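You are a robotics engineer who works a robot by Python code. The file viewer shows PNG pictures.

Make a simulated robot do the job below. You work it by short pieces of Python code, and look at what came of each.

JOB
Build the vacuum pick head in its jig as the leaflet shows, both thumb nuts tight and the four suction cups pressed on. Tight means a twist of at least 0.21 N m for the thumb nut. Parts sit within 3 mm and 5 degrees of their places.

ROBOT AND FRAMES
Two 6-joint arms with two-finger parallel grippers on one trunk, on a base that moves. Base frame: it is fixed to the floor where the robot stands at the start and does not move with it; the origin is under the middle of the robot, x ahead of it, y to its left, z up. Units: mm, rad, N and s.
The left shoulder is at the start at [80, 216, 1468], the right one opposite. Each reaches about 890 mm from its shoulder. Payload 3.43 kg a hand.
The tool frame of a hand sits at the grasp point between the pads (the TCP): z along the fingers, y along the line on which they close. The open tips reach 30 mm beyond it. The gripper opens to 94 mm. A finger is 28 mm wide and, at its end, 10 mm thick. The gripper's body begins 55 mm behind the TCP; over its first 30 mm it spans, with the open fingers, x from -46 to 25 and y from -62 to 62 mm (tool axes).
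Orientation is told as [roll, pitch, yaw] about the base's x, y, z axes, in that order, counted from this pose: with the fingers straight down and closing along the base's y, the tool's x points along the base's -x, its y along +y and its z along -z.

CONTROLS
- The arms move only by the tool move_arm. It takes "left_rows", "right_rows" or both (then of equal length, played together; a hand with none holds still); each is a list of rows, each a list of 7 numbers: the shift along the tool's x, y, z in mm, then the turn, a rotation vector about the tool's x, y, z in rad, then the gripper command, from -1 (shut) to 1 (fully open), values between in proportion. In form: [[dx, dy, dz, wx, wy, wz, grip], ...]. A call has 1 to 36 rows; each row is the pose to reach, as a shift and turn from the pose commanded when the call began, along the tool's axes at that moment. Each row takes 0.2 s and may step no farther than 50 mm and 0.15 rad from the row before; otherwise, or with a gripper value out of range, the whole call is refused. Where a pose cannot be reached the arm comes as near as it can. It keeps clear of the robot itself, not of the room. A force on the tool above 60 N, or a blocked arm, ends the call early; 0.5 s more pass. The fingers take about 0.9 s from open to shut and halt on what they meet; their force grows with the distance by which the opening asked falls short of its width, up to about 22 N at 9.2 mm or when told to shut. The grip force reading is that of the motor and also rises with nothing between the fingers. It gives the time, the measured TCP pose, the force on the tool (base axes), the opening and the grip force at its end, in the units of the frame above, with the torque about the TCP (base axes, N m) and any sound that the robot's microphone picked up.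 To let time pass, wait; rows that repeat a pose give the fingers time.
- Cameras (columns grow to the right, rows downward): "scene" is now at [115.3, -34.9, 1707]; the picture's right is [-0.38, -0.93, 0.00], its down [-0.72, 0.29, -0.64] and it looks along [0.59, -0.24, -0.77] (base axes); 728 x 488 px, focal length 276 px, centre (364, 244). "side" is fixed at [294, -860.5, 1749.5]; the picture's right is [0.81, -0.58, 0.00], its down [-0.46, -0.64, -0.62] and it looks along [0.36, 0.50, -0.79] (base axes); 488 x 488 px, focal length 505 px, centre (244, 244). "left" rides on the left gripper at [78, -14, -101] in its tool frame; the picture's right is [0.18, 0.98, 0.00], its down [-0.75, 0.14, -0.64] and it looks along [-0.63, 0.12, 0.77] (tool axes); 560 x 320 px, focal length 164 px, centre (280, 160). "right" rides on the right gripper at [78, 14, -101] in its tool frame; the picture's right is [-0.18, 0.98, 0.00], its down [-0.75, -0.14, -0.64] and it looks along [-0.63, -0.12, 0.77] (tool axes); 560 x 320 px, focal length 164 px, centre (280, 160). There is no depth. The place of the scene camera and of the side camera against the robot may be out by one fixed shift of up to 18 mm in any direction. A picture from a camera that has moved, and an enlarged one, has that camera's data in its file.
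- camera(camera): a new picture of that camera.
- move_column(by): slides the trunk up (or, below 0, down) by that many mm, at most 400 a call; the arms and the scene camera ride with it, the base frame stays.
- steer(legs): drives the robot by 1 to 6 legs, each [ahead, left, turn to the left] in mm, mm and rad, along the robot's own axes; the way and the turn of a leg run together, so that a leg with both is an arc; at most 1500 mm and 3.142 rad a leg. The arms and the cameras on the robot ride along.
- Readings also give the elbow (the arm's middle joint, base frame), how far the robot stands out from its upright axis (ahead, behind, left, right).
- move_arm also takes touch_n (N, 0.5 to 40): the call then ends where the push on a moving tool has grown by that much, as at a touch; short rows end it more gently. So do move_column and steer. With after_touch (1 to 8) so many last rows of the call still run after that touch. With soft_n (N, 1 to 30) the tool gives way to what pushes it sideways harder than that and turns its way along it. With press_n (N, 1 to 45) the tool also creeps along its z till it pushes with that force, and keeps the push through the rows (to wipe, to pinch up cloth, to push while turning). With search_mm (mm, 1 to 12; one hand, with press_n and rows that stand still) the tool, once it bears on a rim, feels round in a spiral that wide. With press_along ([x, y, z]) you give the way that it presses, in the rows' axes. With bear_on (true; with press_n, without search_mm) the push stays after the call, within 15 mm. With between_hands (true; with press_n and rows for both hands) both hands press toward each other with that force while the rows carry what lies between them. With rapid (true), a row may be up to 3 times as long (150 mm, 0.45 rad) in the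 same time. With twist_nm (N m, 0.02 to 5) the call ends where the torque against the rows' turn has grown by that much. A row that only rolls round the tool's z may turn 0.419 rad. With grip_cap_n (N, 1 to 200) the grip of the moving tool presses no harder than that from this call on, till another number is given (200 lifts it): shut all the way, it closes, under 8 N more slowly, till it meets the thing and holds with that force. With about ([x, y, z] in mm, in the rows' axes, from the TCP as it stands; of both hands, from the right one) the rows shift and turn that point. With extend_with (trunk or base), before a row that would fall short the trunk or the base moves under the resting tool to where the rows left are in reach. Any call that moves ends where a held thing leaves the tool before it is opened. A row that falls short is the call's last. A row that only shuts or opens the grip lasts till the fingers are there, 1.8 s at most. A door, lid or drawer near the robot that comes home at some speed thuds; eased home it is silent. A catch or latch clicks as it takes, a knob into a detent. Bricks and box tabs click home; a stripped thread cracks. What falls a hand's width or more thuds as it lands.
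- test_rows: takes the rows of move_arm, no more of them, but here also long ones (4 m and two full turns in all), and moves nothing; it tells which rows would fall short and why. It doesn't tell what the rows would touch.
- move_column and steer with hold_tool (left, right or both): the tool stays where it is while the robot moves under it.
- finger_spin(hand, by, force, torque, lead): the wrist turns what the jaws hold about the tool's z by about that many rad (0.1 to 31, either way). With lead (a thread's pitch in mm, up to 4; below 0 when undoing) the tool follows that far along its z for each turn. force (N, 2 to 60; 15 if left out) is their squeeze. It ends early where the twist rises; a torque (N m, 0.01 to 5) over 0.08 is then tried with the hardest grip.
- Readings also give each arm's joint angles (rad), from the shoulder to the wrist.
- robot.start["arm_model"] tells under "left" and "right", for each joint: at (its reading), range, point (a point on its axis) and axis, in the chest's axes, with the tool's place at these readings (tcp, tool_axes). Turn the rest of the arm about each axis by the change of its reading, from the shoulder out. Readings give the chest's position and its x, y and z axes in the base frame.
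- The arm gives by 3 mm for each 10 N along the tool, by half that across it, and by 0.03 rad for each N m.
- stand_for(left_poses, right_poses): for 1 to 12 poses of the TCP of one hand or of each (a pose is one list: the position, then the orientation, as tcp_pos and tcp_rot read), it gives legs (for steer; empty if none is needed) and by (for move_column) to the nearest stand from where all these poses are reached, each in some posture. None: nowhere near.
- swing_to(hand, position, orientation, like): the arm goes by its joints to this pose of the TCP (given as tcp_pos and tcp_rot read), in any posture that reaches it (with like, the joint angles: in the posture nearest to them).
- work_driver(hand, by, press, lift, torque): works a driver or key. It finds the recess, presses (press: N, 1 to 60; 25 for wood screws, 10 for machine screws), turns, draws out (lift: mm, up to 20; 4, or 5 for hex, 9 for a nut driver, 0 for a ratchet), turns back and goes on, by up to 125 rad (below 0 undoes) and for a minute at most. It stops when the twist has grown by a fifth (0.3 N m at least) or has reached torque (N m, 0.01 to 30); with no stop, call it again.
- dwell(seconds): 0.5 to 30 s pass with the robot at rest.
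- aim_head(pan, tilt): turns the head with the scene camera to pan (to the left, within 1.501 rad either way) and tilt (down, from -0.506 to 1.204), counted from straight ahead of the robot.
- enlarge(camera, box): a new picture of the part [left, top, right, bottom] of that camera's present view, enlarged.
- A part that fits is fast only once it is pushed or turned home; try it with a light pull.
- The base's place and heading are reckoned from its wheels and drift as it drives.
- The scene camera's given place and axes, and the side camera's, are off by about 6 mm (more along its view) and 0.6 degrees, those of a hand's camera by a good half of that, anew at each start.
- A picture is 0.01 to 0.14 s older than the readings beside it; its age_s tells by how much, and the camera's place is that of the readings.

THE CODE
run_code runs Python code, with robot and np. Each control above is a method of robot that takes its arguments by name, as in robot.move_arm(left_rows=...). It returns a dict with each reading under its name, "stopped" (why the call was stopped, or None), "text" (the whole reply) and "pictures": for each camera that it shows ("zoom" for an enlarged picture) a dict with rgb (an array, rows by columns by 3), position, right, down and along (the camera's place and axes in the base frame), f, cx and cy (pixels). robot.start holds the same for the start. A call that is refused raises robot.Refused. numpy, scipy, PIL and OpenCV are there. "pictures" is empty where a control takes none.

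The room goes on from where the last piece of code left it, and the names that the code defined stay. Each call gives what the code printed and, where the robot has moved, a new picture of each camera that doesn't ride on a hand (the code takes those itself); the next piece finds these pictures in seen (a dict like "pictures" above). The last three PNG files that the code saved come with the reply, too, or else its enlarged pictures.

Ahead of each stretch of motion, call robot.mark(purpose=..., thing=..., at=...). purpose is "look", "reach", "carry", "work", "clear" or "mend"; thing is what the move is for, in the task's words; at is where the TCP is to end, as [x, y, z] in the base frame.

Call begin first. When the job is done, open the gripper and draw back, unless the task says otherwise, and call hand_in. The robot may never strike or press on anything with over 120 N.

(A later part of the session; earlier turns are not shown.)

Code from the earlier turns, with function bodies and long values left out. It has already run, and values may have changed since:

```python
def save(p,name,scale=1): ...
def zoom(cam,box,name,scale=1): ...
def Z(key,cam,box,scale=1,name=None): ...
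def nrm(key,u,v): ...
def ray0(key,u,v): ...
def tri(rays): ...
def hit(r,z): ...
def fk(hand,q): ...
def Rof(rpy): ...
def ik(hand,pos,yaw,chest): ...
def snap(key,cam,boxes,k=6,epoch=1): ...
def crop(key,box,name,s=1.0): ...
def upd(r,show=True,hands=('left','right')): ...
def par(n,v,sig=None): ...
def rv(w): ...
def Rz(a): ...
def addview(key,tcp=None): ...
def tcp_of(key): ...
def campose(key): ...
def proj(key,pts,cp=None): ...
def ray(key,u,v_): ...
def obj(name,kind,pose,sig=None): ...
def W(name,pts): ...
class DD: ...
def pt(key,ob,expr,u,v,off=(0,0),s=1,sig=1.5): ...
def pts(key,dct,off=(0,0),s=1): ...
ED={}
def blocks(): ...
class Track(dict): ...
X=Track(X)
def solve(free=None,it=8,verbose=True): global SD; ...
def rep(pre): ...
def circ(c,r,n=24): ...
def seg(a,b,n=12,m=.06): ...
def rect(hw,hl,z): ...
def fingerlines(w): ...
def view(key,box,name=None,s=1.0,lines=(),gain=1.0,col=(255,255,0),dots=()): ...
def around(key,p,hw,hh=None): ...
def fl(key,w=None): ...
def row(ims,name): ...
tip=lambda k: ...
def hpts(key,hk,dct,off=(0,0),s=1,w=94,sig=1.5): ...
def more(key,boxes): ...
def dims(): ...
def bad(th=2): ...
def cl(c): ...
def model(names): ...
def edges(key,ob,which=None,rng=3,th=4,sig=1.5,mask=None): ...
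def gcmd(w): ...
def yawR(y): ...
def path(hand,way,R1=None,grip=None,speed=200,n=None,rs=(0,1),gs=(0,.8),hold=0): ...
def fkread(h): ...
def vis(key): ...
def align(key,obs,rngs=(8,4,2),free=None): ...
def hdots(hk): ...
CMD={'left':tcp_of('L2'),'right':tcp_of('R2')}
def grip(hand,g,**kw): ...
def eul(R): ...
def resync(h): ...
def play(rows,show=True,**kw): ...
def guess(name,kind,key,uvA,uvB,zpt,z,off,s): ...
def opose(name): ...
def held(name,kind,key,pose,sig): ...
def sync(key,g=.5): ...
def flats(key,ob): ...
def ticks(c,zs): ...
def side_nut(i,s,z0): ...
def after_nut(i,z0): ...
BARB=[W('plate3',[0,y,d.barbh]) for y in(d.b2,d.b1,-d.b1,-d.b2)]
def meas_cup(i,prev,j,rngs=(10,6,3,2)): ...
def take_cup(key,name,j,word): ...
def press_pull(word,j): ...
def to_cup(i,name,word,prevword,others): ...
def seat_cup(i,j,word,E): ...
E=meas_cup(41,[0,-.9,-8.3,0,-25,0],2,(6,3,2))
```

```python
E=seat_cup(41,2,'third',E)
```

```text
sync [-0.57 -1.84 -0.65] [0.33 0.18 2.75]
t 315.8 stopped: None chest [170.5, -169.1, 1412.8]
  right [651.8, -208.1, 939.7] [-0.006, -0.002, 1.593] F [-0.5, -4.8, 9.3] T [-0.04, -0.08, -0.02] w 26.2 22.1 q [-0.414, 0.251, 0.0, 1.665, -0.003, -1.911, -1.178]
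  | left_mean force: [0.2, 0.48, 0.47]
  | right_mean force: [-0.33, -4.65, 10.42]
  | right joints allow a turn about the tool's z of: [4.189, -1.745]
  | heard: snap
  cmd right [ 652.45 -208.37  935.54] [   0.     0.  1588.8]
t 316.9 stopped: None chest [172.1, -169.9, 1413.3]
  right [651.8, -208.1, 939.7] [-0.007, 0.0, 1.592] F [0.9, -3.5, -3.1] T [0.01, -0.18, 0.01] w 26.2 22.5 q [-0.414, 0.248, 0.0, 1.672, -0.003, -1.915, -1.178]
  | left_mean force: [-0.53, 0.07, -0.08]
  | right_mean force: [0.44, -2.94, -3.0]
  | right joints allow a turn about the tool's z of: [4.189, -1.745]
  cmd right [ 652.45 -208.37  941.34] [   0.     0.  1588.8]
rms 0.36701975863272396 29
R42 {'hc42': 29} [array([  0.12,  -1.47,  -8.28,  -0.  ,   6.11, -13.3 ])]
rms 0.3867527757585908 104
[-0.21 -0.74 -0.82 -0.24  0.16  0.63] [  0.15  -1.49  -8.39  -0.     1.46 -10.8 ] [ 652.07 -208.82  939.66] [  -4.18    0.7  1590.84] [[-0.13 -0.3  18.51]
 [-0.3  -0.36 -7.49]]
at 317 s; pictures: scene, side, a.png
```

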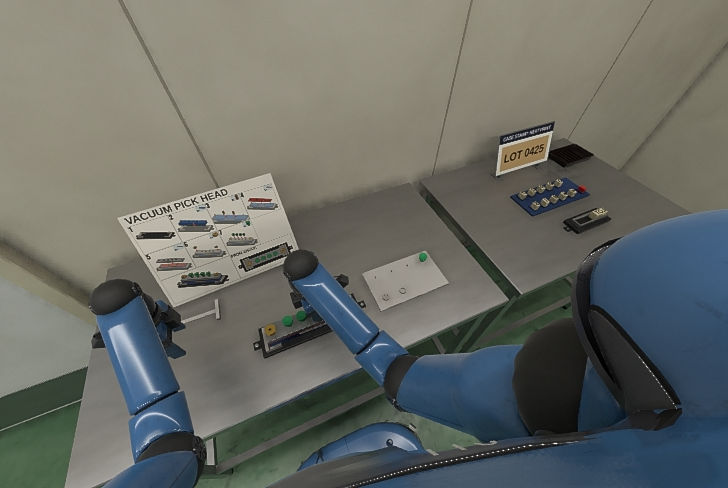

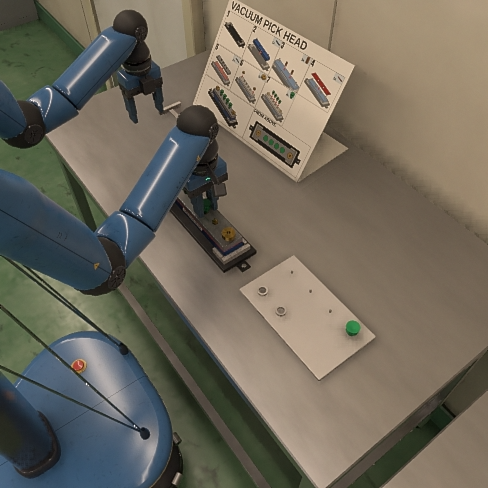

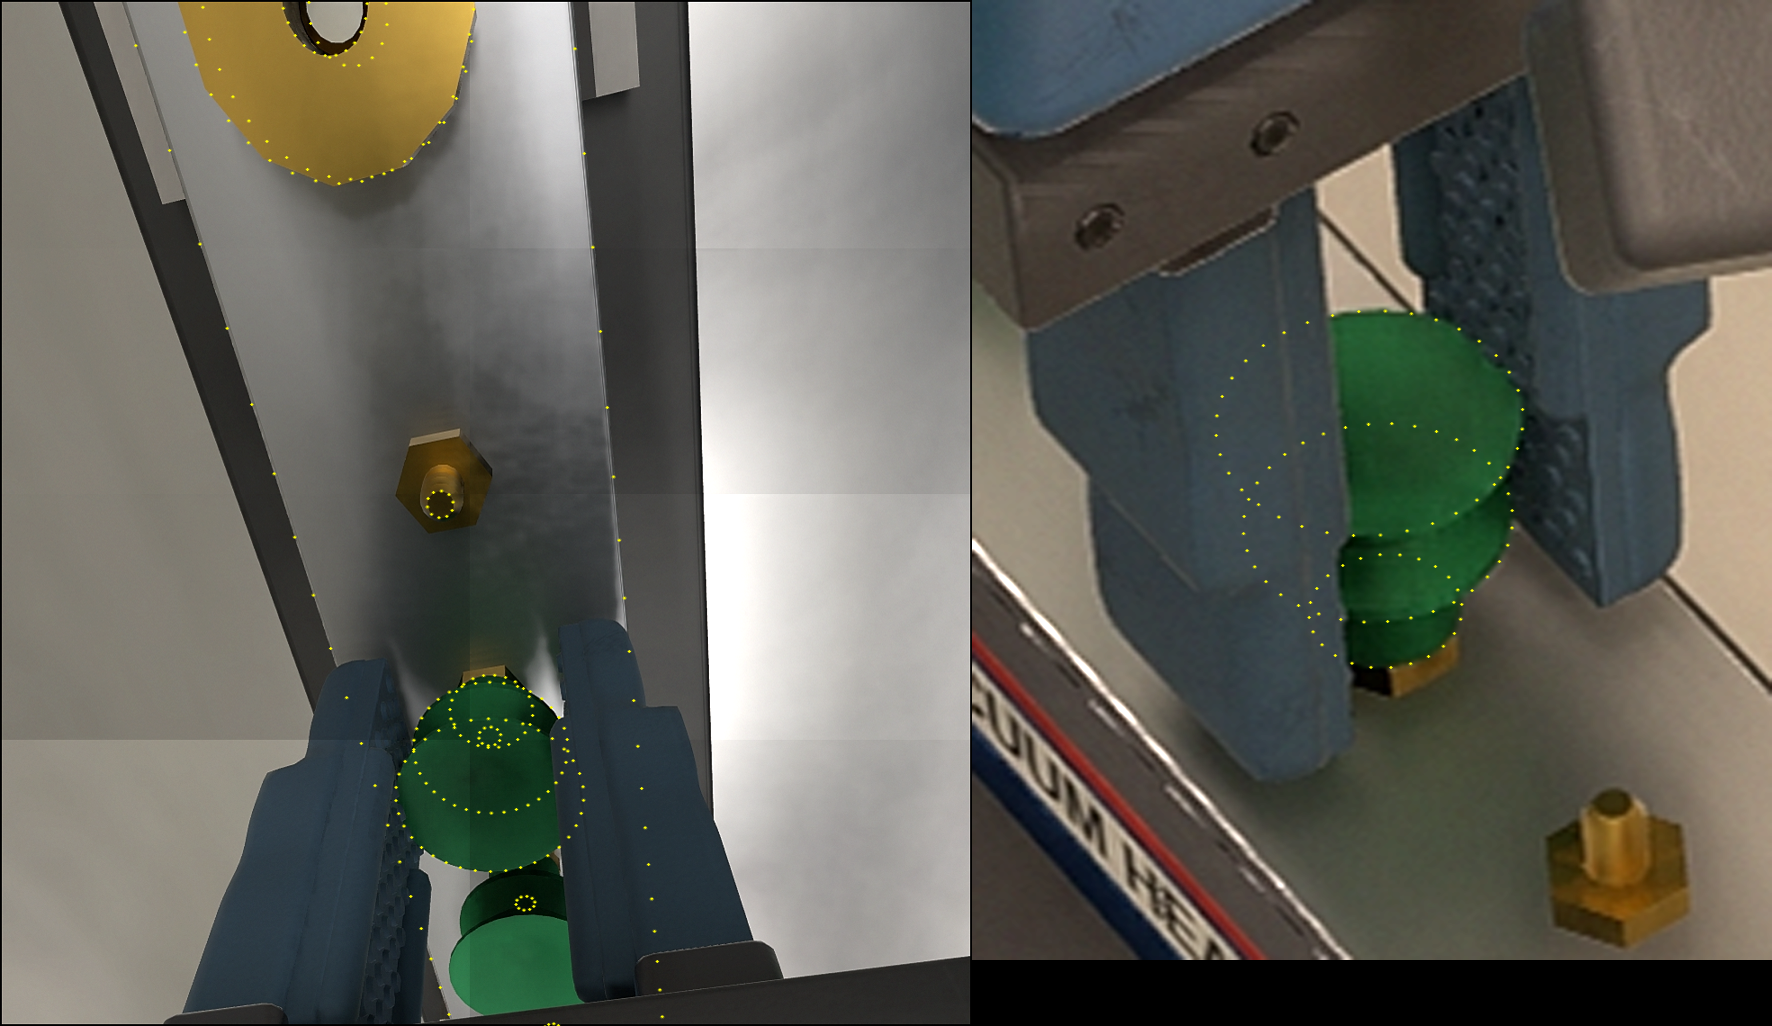

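```python
if to_cup(43,'cup4','fourth','third',[]) and take_cup('R43','cup4',3,'fourth'): E=meas_cup(44,[0,0,-9.5,0,-10,0],3,(14,8,4,2))
```

```text
t 318.6 stopped: None chest [170.9, -167.7, 1413.3]
  right [653.4, -208.9, 939.9] [-0.007, 0.0, 1.592] F [-0.7, 0.3, 0.5] T [0.02, 0.02, -0.03] w 41.8 0.0 q [-0.412, 0.25, 0.0, 1.672, -0.002, -1.916, -1.18]
  | left_mean force: [0.11, 0.03, -0.21]
  | right_mean force: [0.39, -0.21, -0.94]
  | right joints allow a turn about the tool's z of: [4.189, -1.745]
  cmd right [ 652.45 -208.37  941.34] [   0.     0.  1588.8]
every row is in reach 17
t 322.3 stopped: None chest [171.0, -167.8, 1413.3]
  right [730.6, -607.4, 920.9] [0.0, 0.002, 1.592] F [-0.2, -1.2, 0.5] T [0.0, -0.02, 0.03] w 41.8 0.0 q [0.435, 0.506, 0.0, 1.218, -0.002, -1.723, -2.028]
  | right joints allow a turn about the tool's z of: [4.887, -0.873]
  cmd right [ 729.83 -606.96  920.58] [   0.     0.  1588.8]
rms 0.3032521878708509 54
R43 {'cup4': 54} [array([-0.3 ,  0.56,  0.09,  0.4 ,  0.11, -0.  ])]
[ 730.59 -606.33  921.35] [  -1.26    2.12 1590.95] [ 0.54  0.82 37.78]
sync [0.76 0.63 0.78] [-1.26  2.12  2.16]
t 323.5 stopped: None chest [171.1, -167.8, 1413.3]
  right [730.5, -606.6, 892.8] [0.0, 0.002, 1.592] F [0.9, 1.1, -0.4] T [0.0, 0.01, -0.03] w 41.8 0.1 q [0.435, 0.508, 0.0, 1.127, -0.003, -1.635, -2.028]
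  | right joints allow a turn about the tool's z of: [4.887, -0.873]
  cmd right [ 729.83 -606.96  893.58] [   0.     0.  1588.8]
t 324.5 stopped: None chest [170.7, -167.7, 1413.3]
  right [730.5, -606.8, 892.7] [0.0, 0.002, 1.592] F [-0.2, -0.1, 1.2] T [0.02, 0.03, 0.03] w 25.9 22.0 q [0.436, 0.51, 0.0, 1.124, -0.003, -1.634, -2.028]
  | left_mean force: [-0.15, -0.04, -0.09]
  | right_mean force: [0.08, -0.27, 0.11]
  | right joints allow a turn about the tool's z of: [4.887, -0.873]
  cmd right [ 729.83 -606.96  893.58] [   0.     0.  1588.8]
every row is in reach 21
t 328.8 stopped: None chest [171.1, -167.7, 1413.3]
  right [653.6, -243.1, 951.8] [0.0, 0.002, 1.592] F [-0.4, -0.5, 0.1] T [-0.02, 0.0, 0.0] w 25.9 22.5 q [-0.335, 0.229, 0.0, 1.738, -0.003, -1.969, -1.258]
  | right joints allow a turn about the tool's z of: [4.189, -1.745]
  cmd right [ 653.65 -245.05  952.76] [   0.     0.  1588.8]
rms 0.3230943005504697 31
R44 {'hc44': 31} [array([-0.06,  0.42, -9.35, -0.  , -1.19, -9.93])]
rms 0.4734962299681823 124
[-0.33 -0.11  0.26 -0.16  0.06  0.86] [-0.05  0.33 -9.56 -0.   -3.52 -8.31] [ 653.51 -244.45  952.89] [   0.01    1.04 1591.27] [[ 0.91  0.26 30.57]
 [ 0.69  0.32  4.57]]
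at 329 s; pictures: scene, side, b.png, a.png
```

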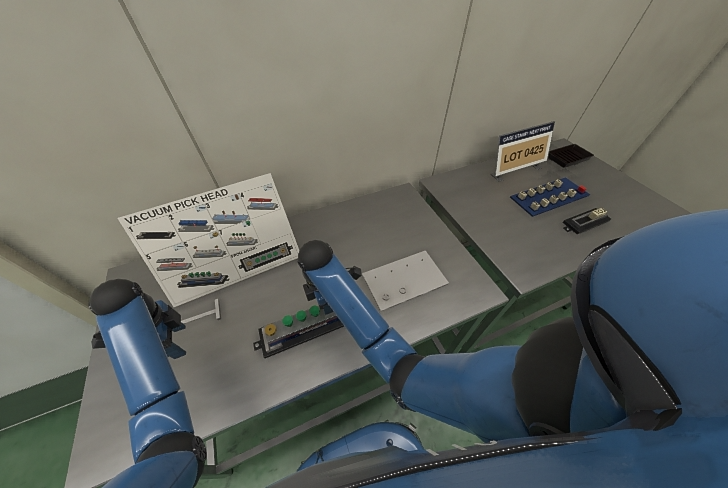

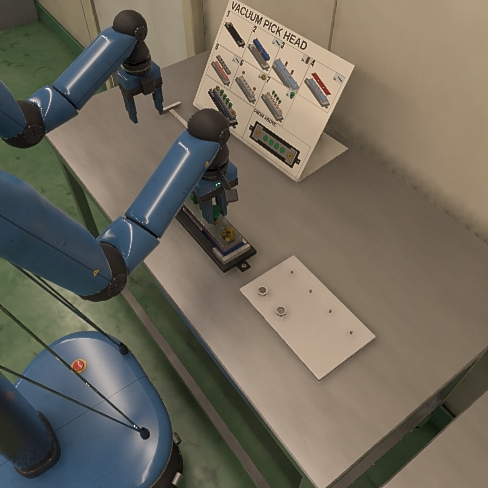

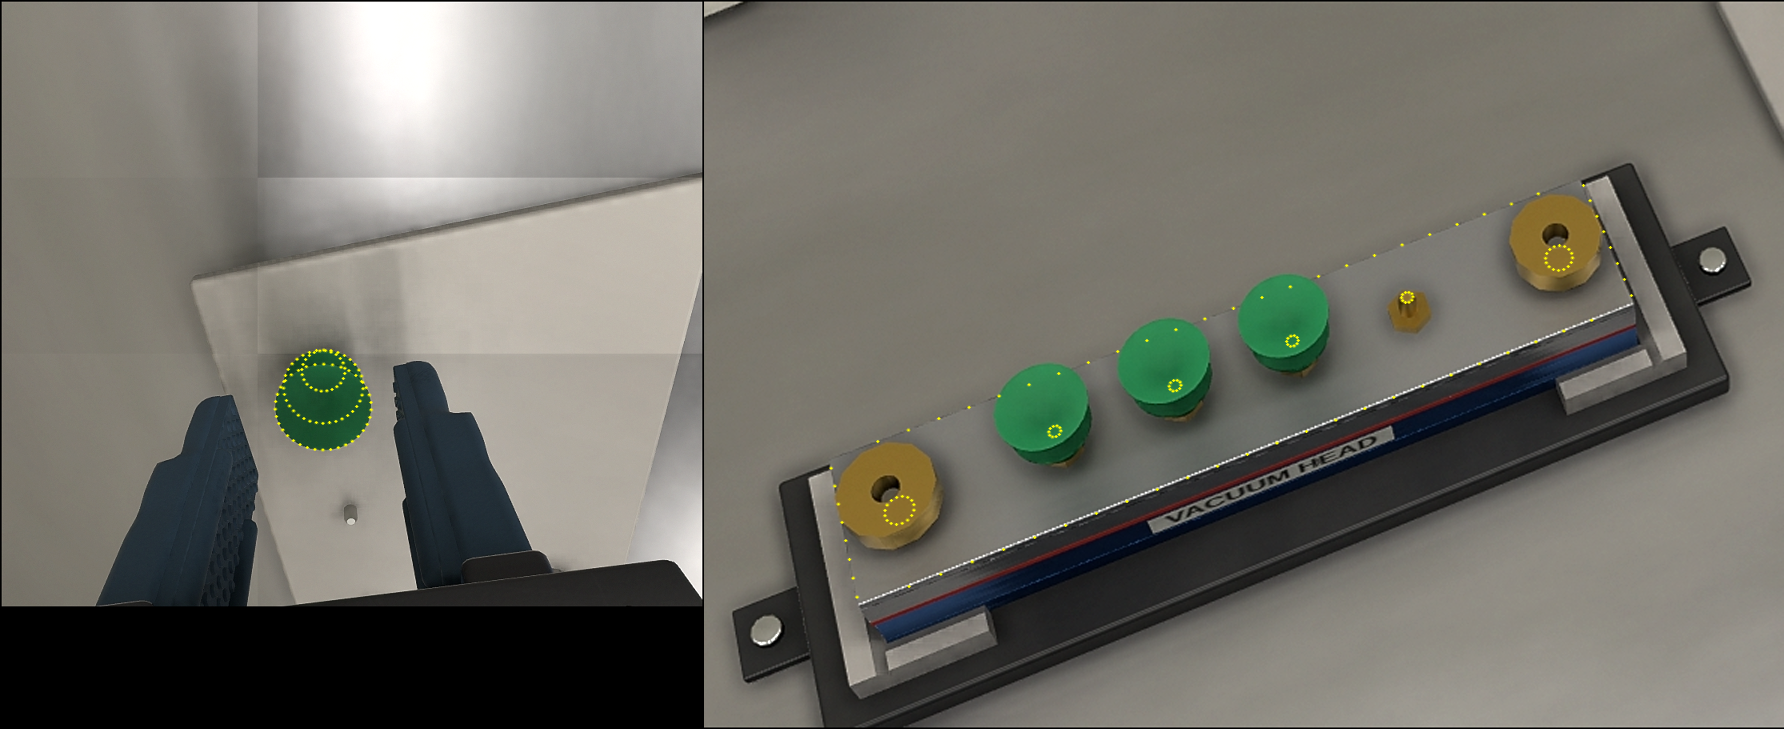

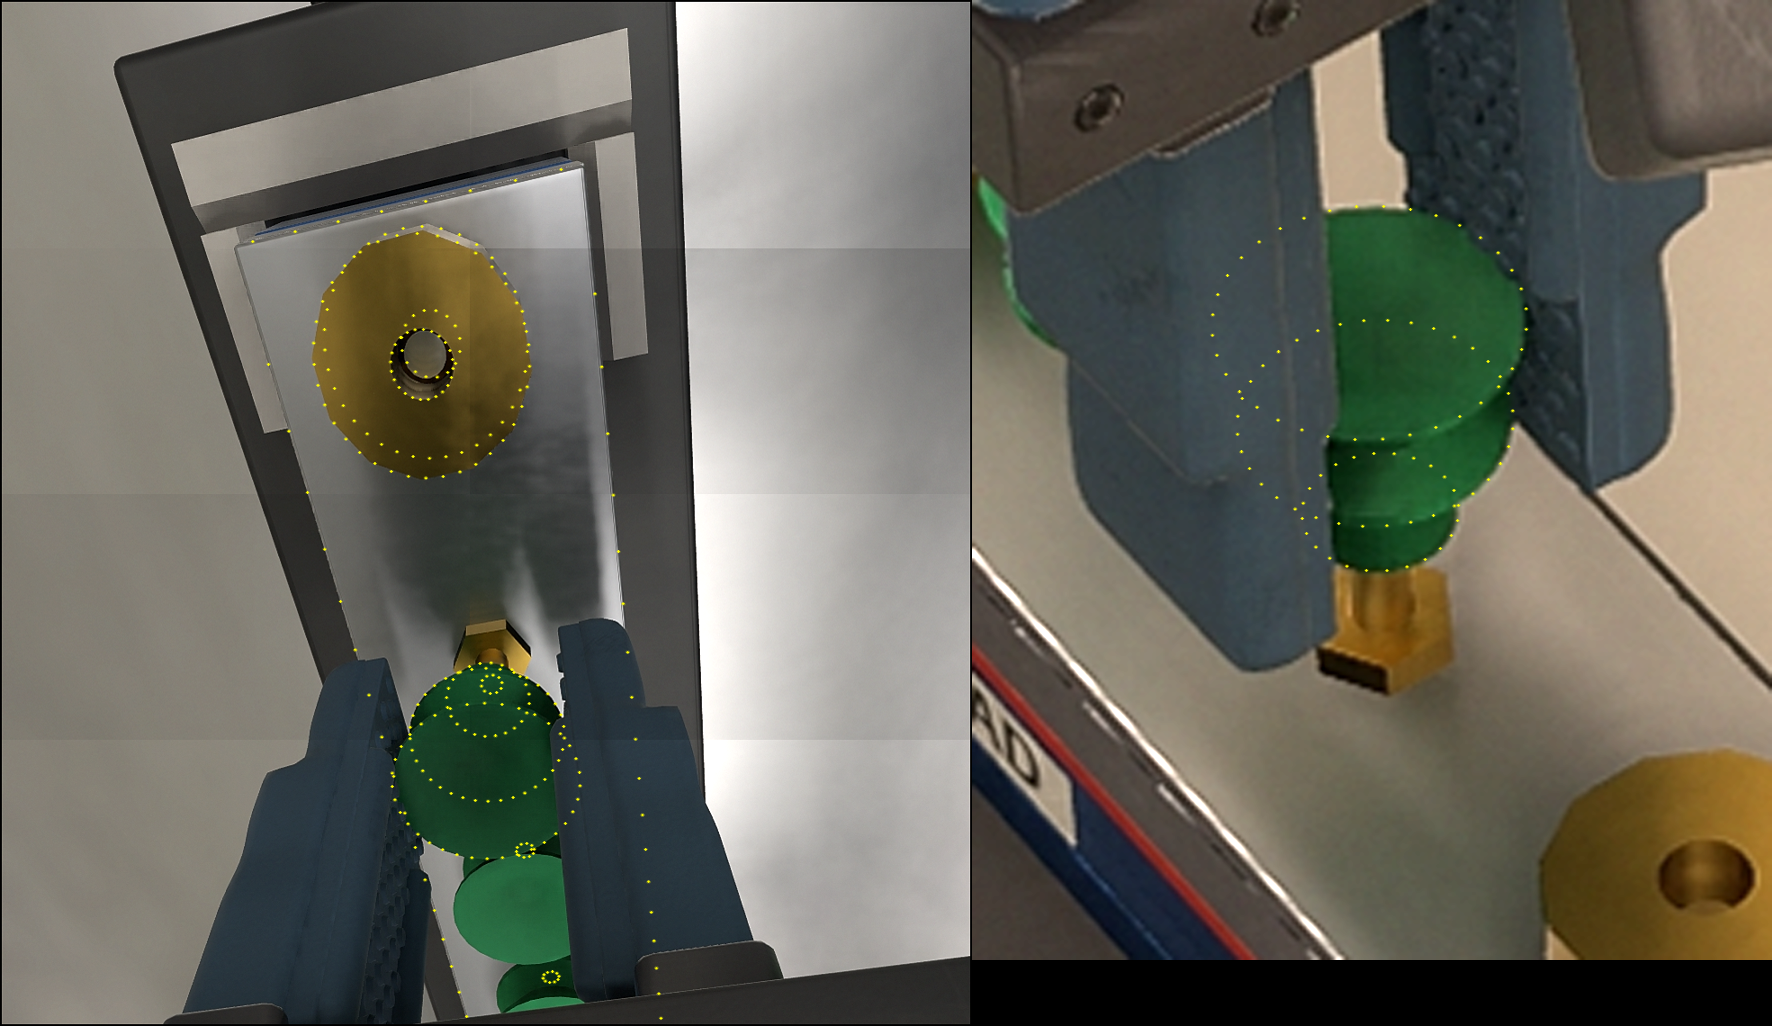

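```python
E=seat_cup(44,3,'fourth',E)
```

```text
sync [-0.15  0.6   0.13] [0.01 1.04 2.48]
t 331.4 stopped: None chest [169.5, -167.9, 1412.5]
  right [652.2, -244.5, 940.5] [-0.002, 0.002, 1.592] F [-0.8, -1.2, 9.9] T [0.0, 0.11, -0.02] w 25.9 21.7 q [-0.333, 0.22, 0.0, 1.71, -0.003, -1.932, -1.26]
  | left_mean force: [0.46, 0.08, -0.21]
  | right_mean force: [-0.98, -0.83, 9.51]
  | right joints allow a turn about the tool's z of: [4.189, -1.745]
  | heard: snap
  cmd right [ 652.75 -244.75  936.82] [   0.     0.  1588.8]
t 332.6 stopped: None chest [171.5, -167.6, 1412.4]
  right [652.1, -244.6, 940.5] [0.0, 0.002, 1.592] F [0.4, 1.4, -4.4] T [0.01, -0.04, 0.01] w 25.9 22.2 q [-0.335, 0.216, 0.0, 1.717, -0.003, -1.934, -1.258]
  | left_mean force: [0.48, -0.18, -0.21]
  | right_mean force: [0.93, 0.69, -4.37]
  | right joints allow a turn about the tool's z of: [4.189, -1.745]
  cmd right [ 652.75 -244.75  942.62] [   0.     0.  1588.8]
rms 0.44470741439523054 34
R45 {'hc45': 34} [array([  0.02,   0.54,  -9.15,   0.  ,   2.97, -19.51])]
rms 0.48915755049081094 120
[ 0.12  0.05 -0.9  -0.31 -0.12  1.72] [  0.04   0.33  -9.52  -0.     1.83 -17.01] [ 652.63 -244.81  940.74] [  -0.19    1.91 1591.77] [[-0.05 -0.11 18.45]
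 [-0.49 -0.22 -7.55]]
at 333 s; pictures: scene, side, a.png
```

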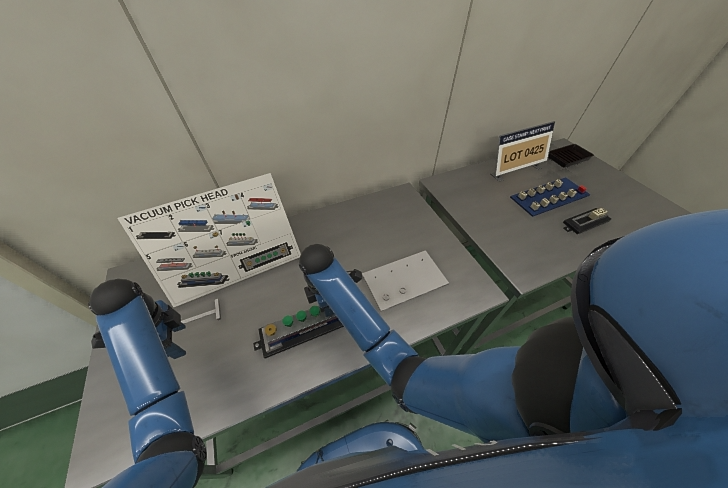

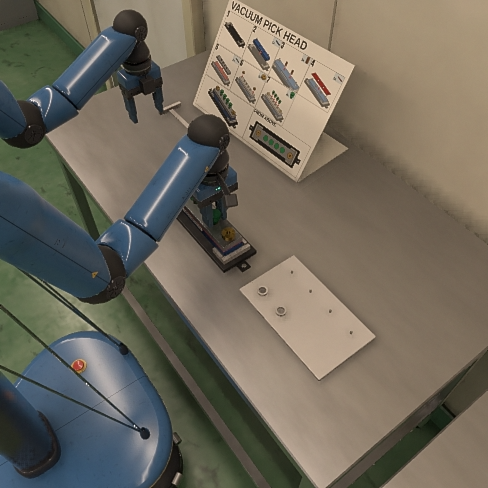

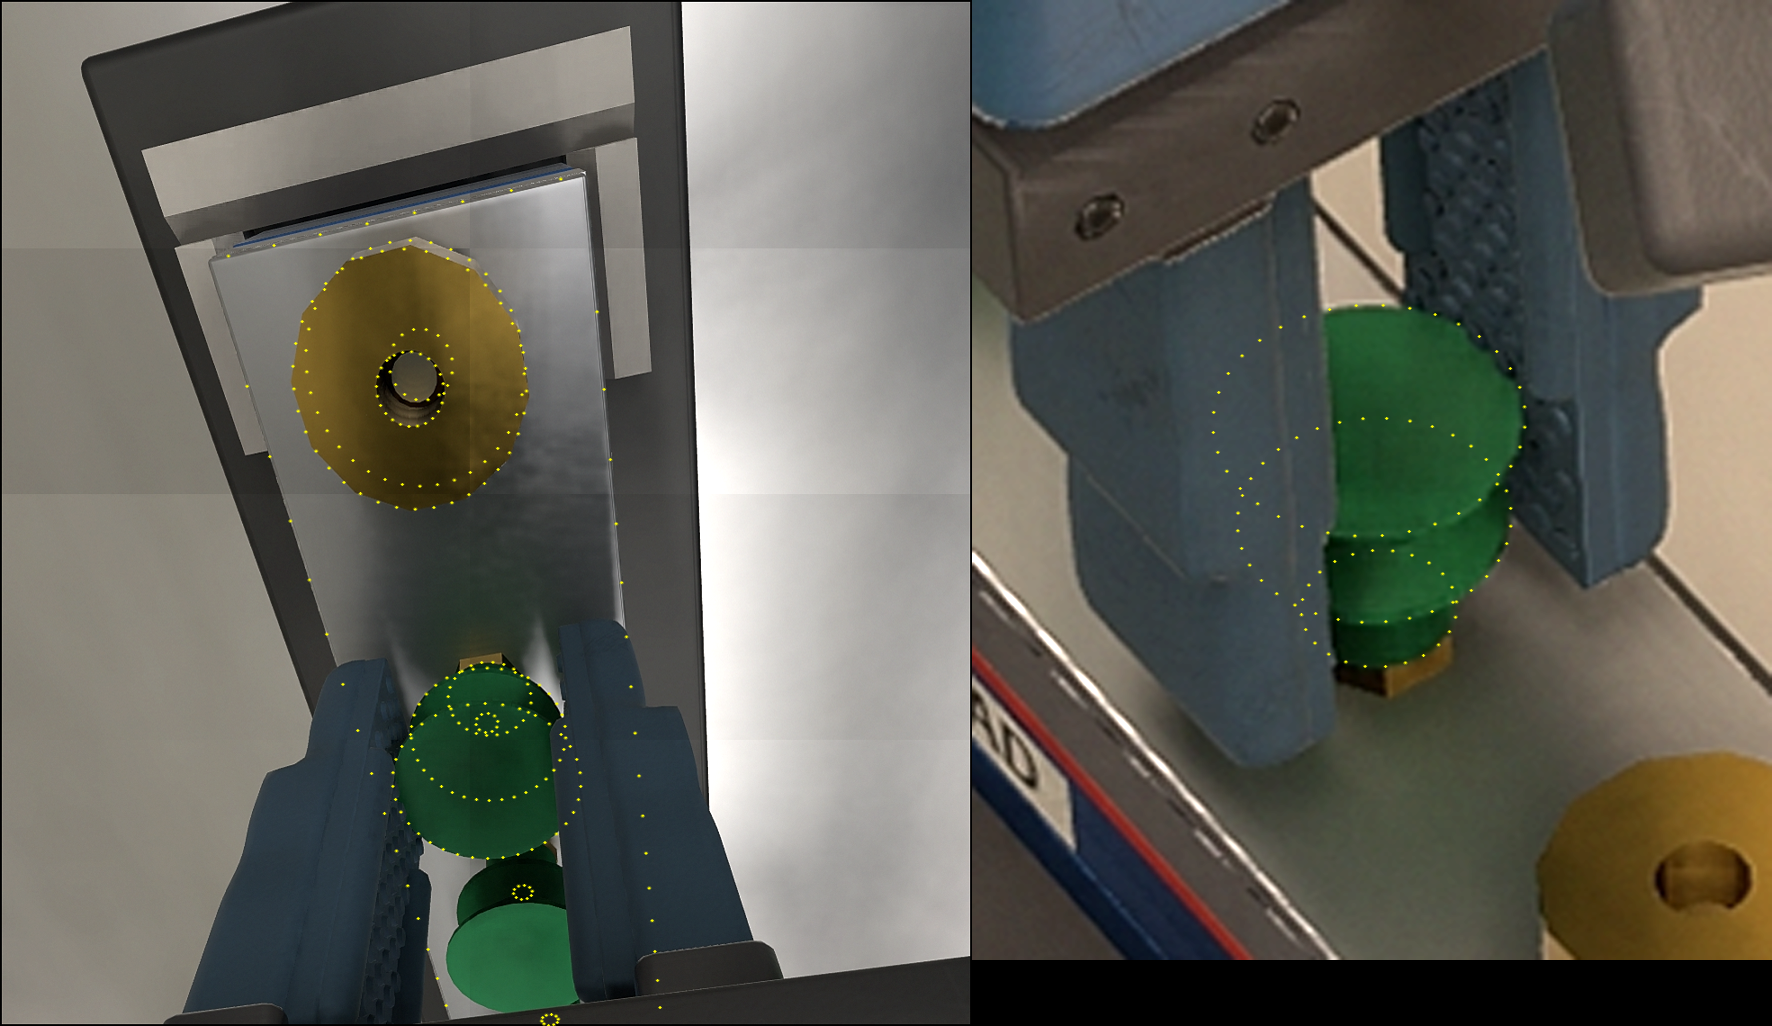

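```python
c=CMD['right'][0]
print(c)
robot.mark(purpose='clear',thing='fourth suction cup',at=[660,-560,960])
r=grip('right',gcmd(44))
c=CMD['right'][0]
rows=path('right',[[c[0],c[1]-3,960],[c[0]+1,c[1]-60,962],[660,-560,960]],grip=1.,gs=(.4,.9),speed=190)
print(len(rows)); print(np.round(np.array(rows),2))
t=robot.test_rows(right_rows=[list(map(float,x)) for x in rows])
print(t['text'])
```

```text
[ 652.75 -244.75  942.62]
t 333.7 stopped: None chest [171.5, -167.5, 1412.5]
  right [652.6, -244.5, 940.2] [0.0, 0.002, 1.592] F [-0.5, 0.8, 0.0] T [-0.01, -0.02, 0.02] w 43.9 0.2 q [-0.333, 0.218, 0.0, 1.714, -0.003, -1.932, -1.258]
  | left_mean force: [0.05, -0.09, -0.14]
  | right_mean force: [-0.19, 0.13, 0.27]
  | right joints allow a turn about the tool's z of: [4.189, -1.745]
  cmd right [ 652.75 -244.75  942.62] [   0.     0.  1588.8]
13
[[  1.63   0.02  -5.18   0.     0.     0.    -0.06]
 [ 12.78   0.05 -14.95   0.     0.     0.    -0.06]
 [ 35.49   0.06 -18.48   0.     0.     0.    -0.06]
 [ 64.8   -0.05 -18.7    0.     0.     0.    -0.06]
 [ 98.53  -0.23 -18.68   0.     0.     0.    -0.06]
 [134.91  -0.44 -18.55   0.     0.     0.     0.07]
 [172.17  -0.67 -18.37   0.     0.     0.     0.23]
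 [208.55  -0.9  -18.15   0.     0.     0.     0.39]
 [242.28  -1.11 -17.92   0.     0.     0.     0.56]
 [271.59  -1.3  -17.71   0.     0.     0.     0.72]
 [294.71  -1.44 -17.54   0.     0.     0.     0.89]
 [309.88  -1.54 -17.42   0.     0.     0.     1.  ]
 [315.33  -1.58 -17.38   0.     0.     0.     1.  ]]
every row is in reach
at 334 s; pictures: scene, side
```

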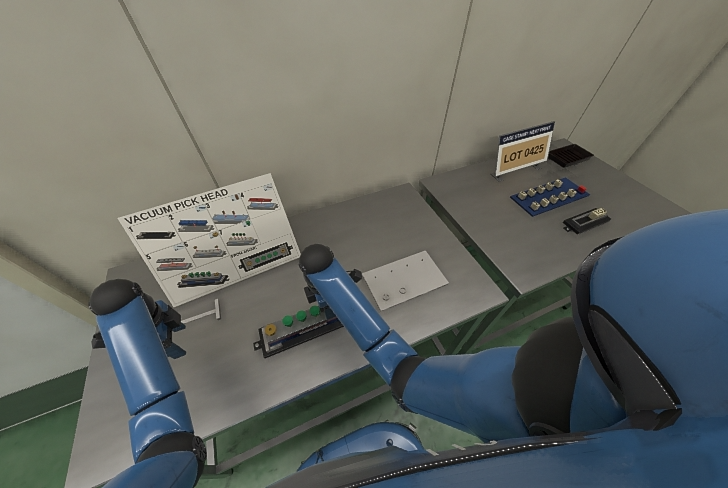

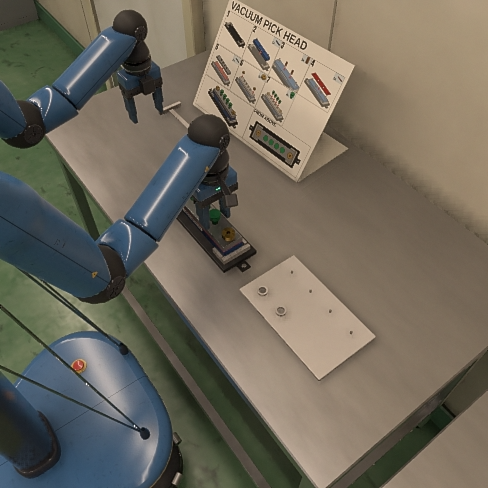

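```python
r=play({'right':rows})
snap('S46','side',[[148,150,262,278]]); view('S46',[888,900,1572,1668],'b.png',1.5,gain=1.3)
snap('C46','scene',[[250,275,370,356]]); addview('C46'); view('C46',[1500,1650,2220,2136],'c.png',2,gain=1.3)
z=robot.enlarge(camera='scene',box=[110,165,310,315])
from PIL import Image
Image.fromarray(z['pictures']['zoom']['rgb']).resize((1400,1050),Image.LANCZOS).save('a.png')
```

```text
t 336.7 stopped: None chest [171.4, -167.7, 1412.4]
  right [658.6, -560.1, 959.5] [-0.004, -0.002, 1.588] F [0.2, 1.0, -0.1] T [-0.03, 0.02, 0.02] w 94.1 0.1 q [0.41, 0.283, 0.0, 1.688, 0.002, -1.965, -1.998]
  | right joints allow a turn about the tool's z of: [4.887, -0.873]
  cmd right [ 660. -560.  960.] [   0.     0.  1588.8]
b.png S46 off [888, 900] s 1.5
c.png C46 off [1500, 1650] s 2
at 337 s; pictures: scene, side, b.png, c.png, a.png
```

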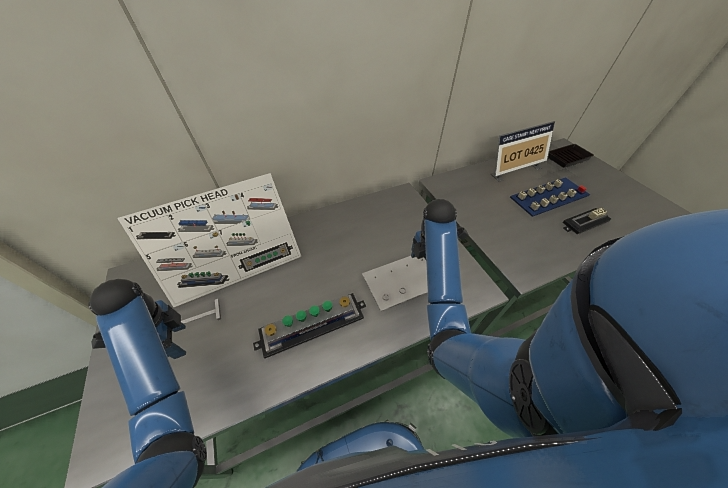

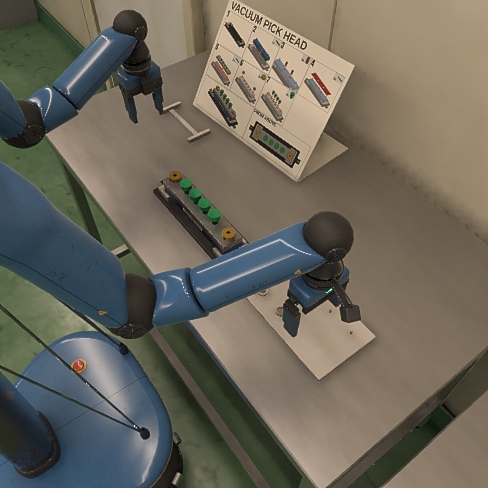

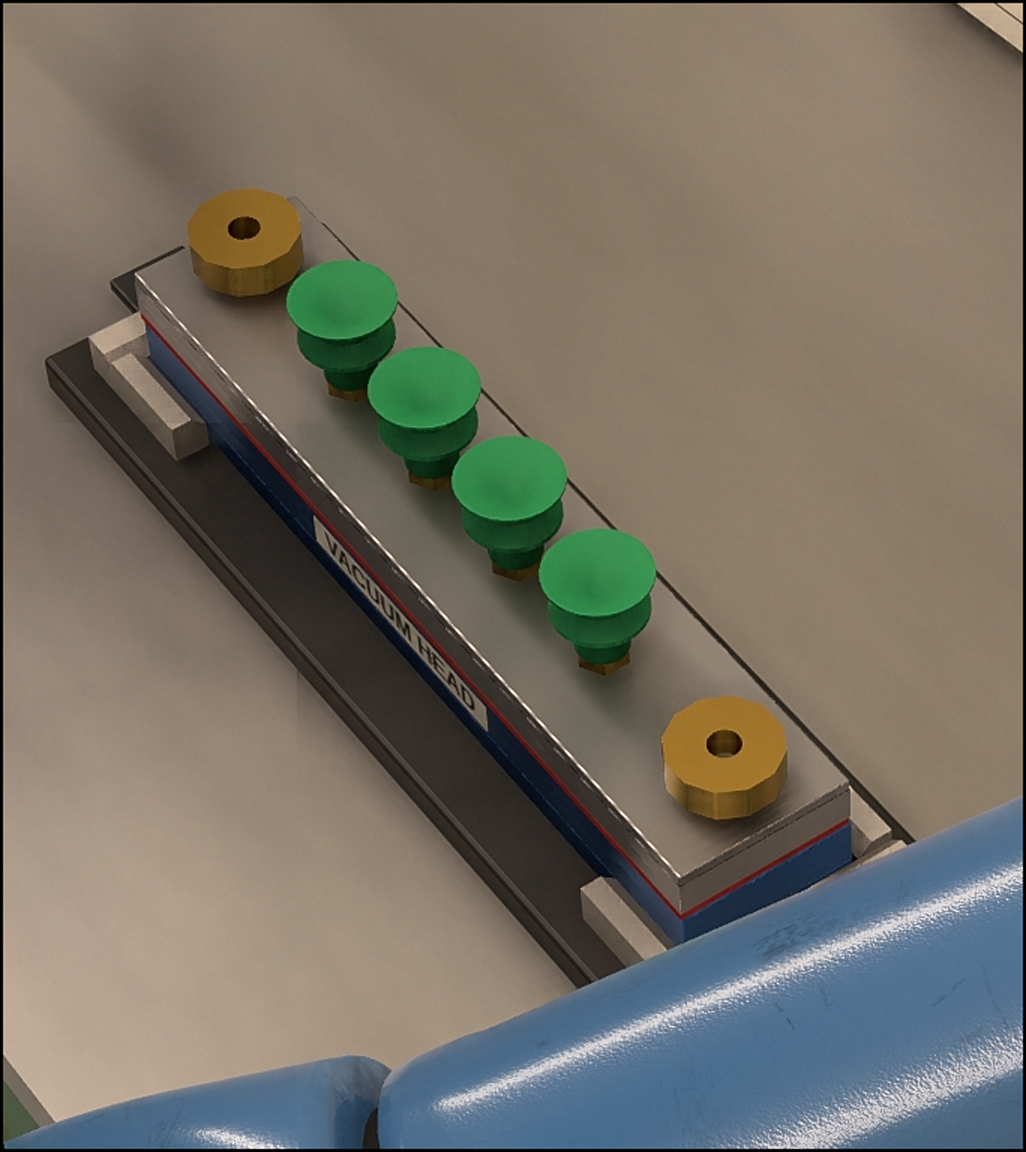

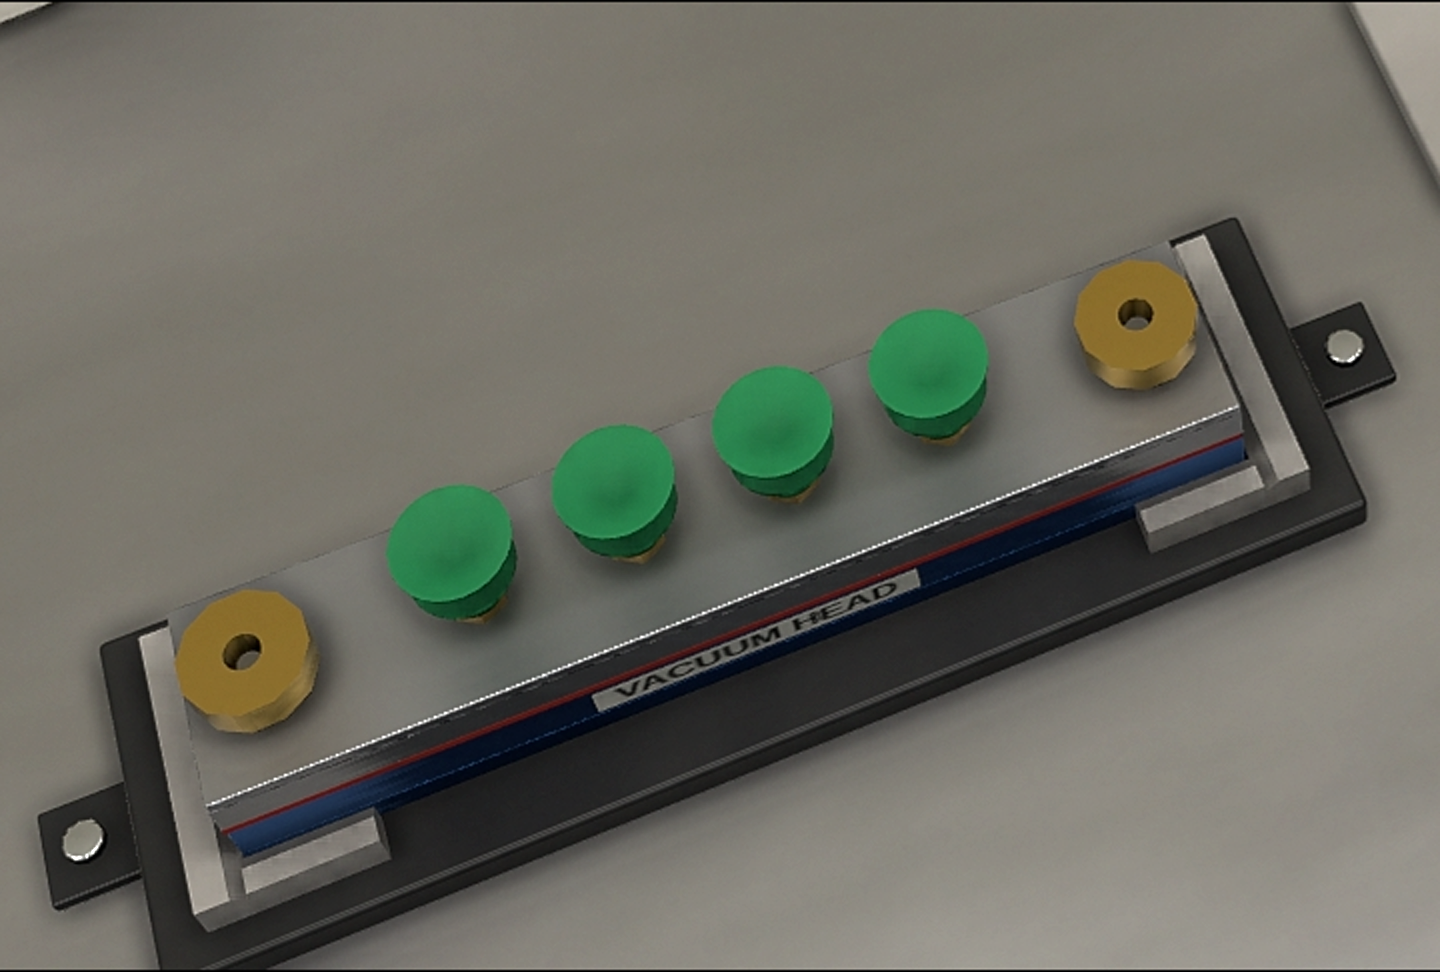

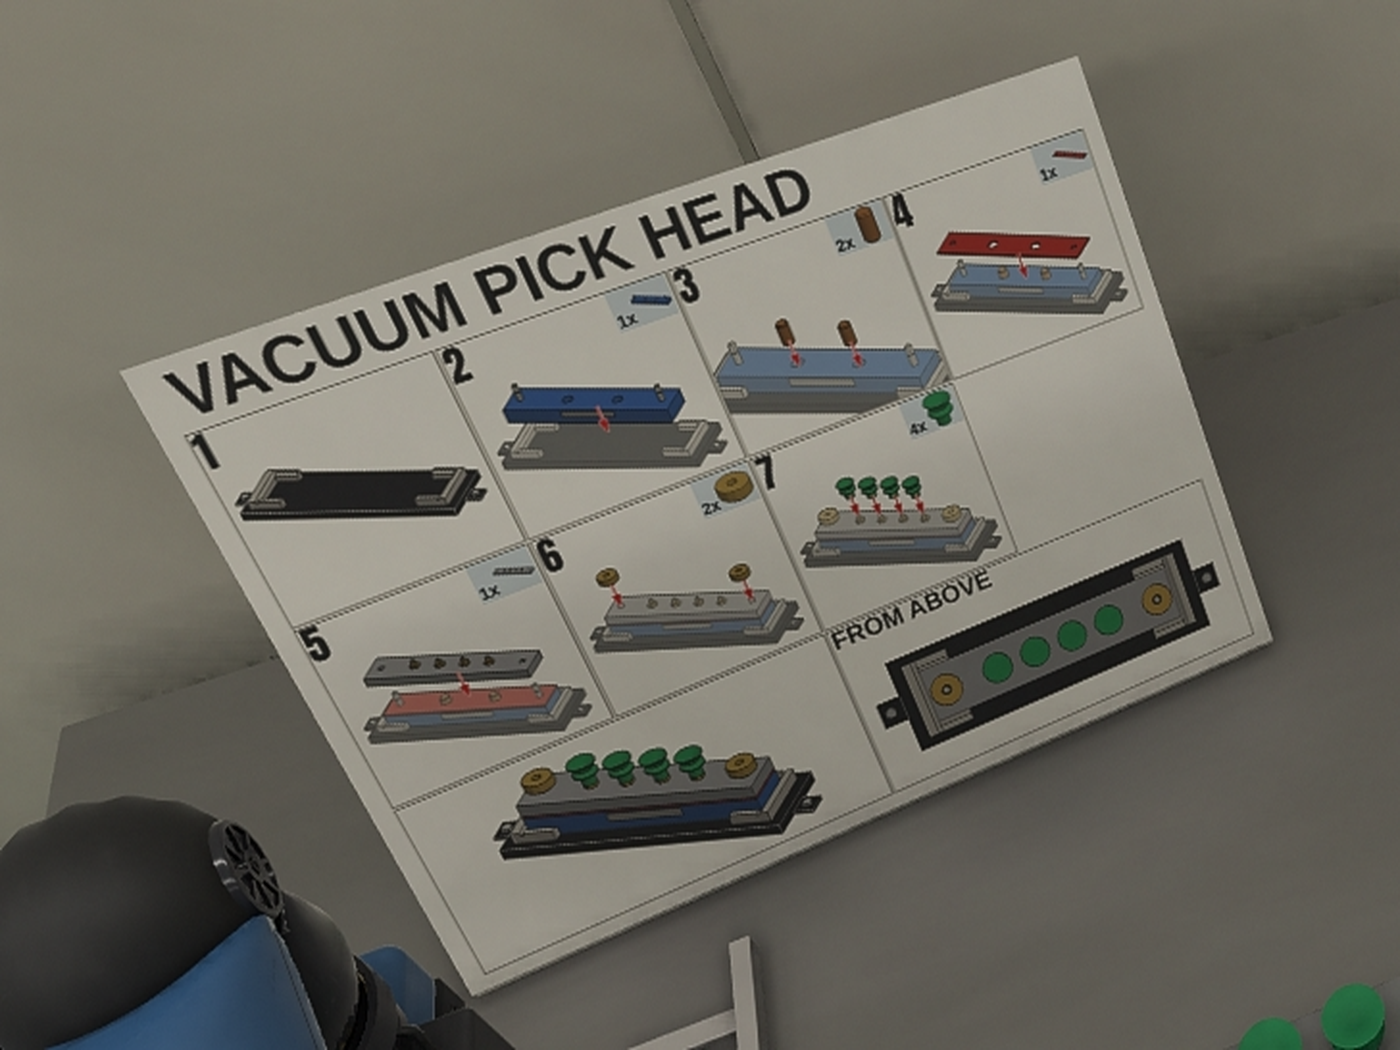

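```python
ims=[]
for cam,box in [('side',[212,218,248,254]),('side',[158,162,194,198]),('scene',[365,265,425,325]),('scene',[172,254,232,304])]:
    z=robot.enlarge(camera=cam,box=box)
    im=Image.fromarray(z['pictures']['zoom']['rgb']); ims.append(im.resize((700,int(700*im.size[1]/im.size[0])),Image.LANCZOS))
W=Image.new('RGB',(1400,1400))
for i,im in enumerate(ims): W.paste(im,((i%2)*700,(i//2)*700))
W.save('a.png')
p=robot.camera(camera='right')['pictures']['right']
Image.fromarray(p['rgb']).resize((1400,800),Image.LANCZOS).save('b.png')
p=robot.camera(camera='left')['pictures']['left']
Image.fromarray(p['rgb']).resize((1400,800),Image.LANCZOS).save('c.png')
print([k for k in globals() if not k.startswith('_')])
```

```text
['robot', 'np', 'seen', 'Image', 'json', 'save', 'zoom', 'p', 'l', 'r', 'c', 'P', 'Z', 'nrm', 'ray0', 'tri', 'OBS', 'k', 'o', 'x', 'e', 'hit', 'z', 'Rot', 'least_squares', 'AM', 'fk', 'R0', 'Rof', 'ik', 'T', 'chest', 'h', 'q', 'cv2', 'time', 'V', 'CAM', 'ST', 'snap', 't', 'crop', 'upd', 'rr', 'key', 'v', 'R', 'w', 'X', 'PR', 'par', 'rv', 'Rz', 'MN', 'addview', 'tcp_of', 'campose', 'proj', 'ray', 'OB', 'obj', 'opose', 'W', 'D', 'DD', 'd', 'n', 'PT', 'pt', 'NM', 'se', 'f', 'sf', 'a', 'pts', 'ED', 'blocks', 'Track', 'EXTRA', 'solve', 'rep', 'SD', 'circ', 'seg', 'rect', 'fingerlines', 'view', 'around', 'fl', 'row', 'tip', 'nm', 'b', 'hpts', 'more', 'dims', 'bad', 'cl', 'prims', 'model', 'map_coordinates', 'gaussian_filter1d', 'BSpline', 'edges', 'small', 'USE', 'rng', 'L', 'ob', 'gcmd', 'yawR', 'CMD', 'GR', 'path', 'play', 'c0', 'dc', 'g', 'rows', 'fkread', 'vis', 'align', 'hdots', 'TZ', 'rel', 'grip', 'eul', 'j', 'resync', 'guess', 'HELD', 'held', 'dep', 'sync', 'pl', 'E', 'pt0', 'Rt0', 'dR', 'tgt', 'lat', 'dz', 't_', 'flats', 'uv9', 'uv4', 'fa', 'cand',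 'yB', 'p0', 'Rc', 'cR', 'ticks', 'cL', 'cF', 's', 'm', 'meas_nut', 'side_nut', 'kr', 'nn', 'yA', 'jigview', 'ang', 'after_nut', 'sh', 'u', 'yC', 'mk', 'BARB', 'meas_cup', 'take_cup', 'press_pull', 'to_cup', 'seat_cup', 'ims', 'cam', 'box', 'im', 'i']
at 337 s; pictures: a.png, b.png, c.png
```

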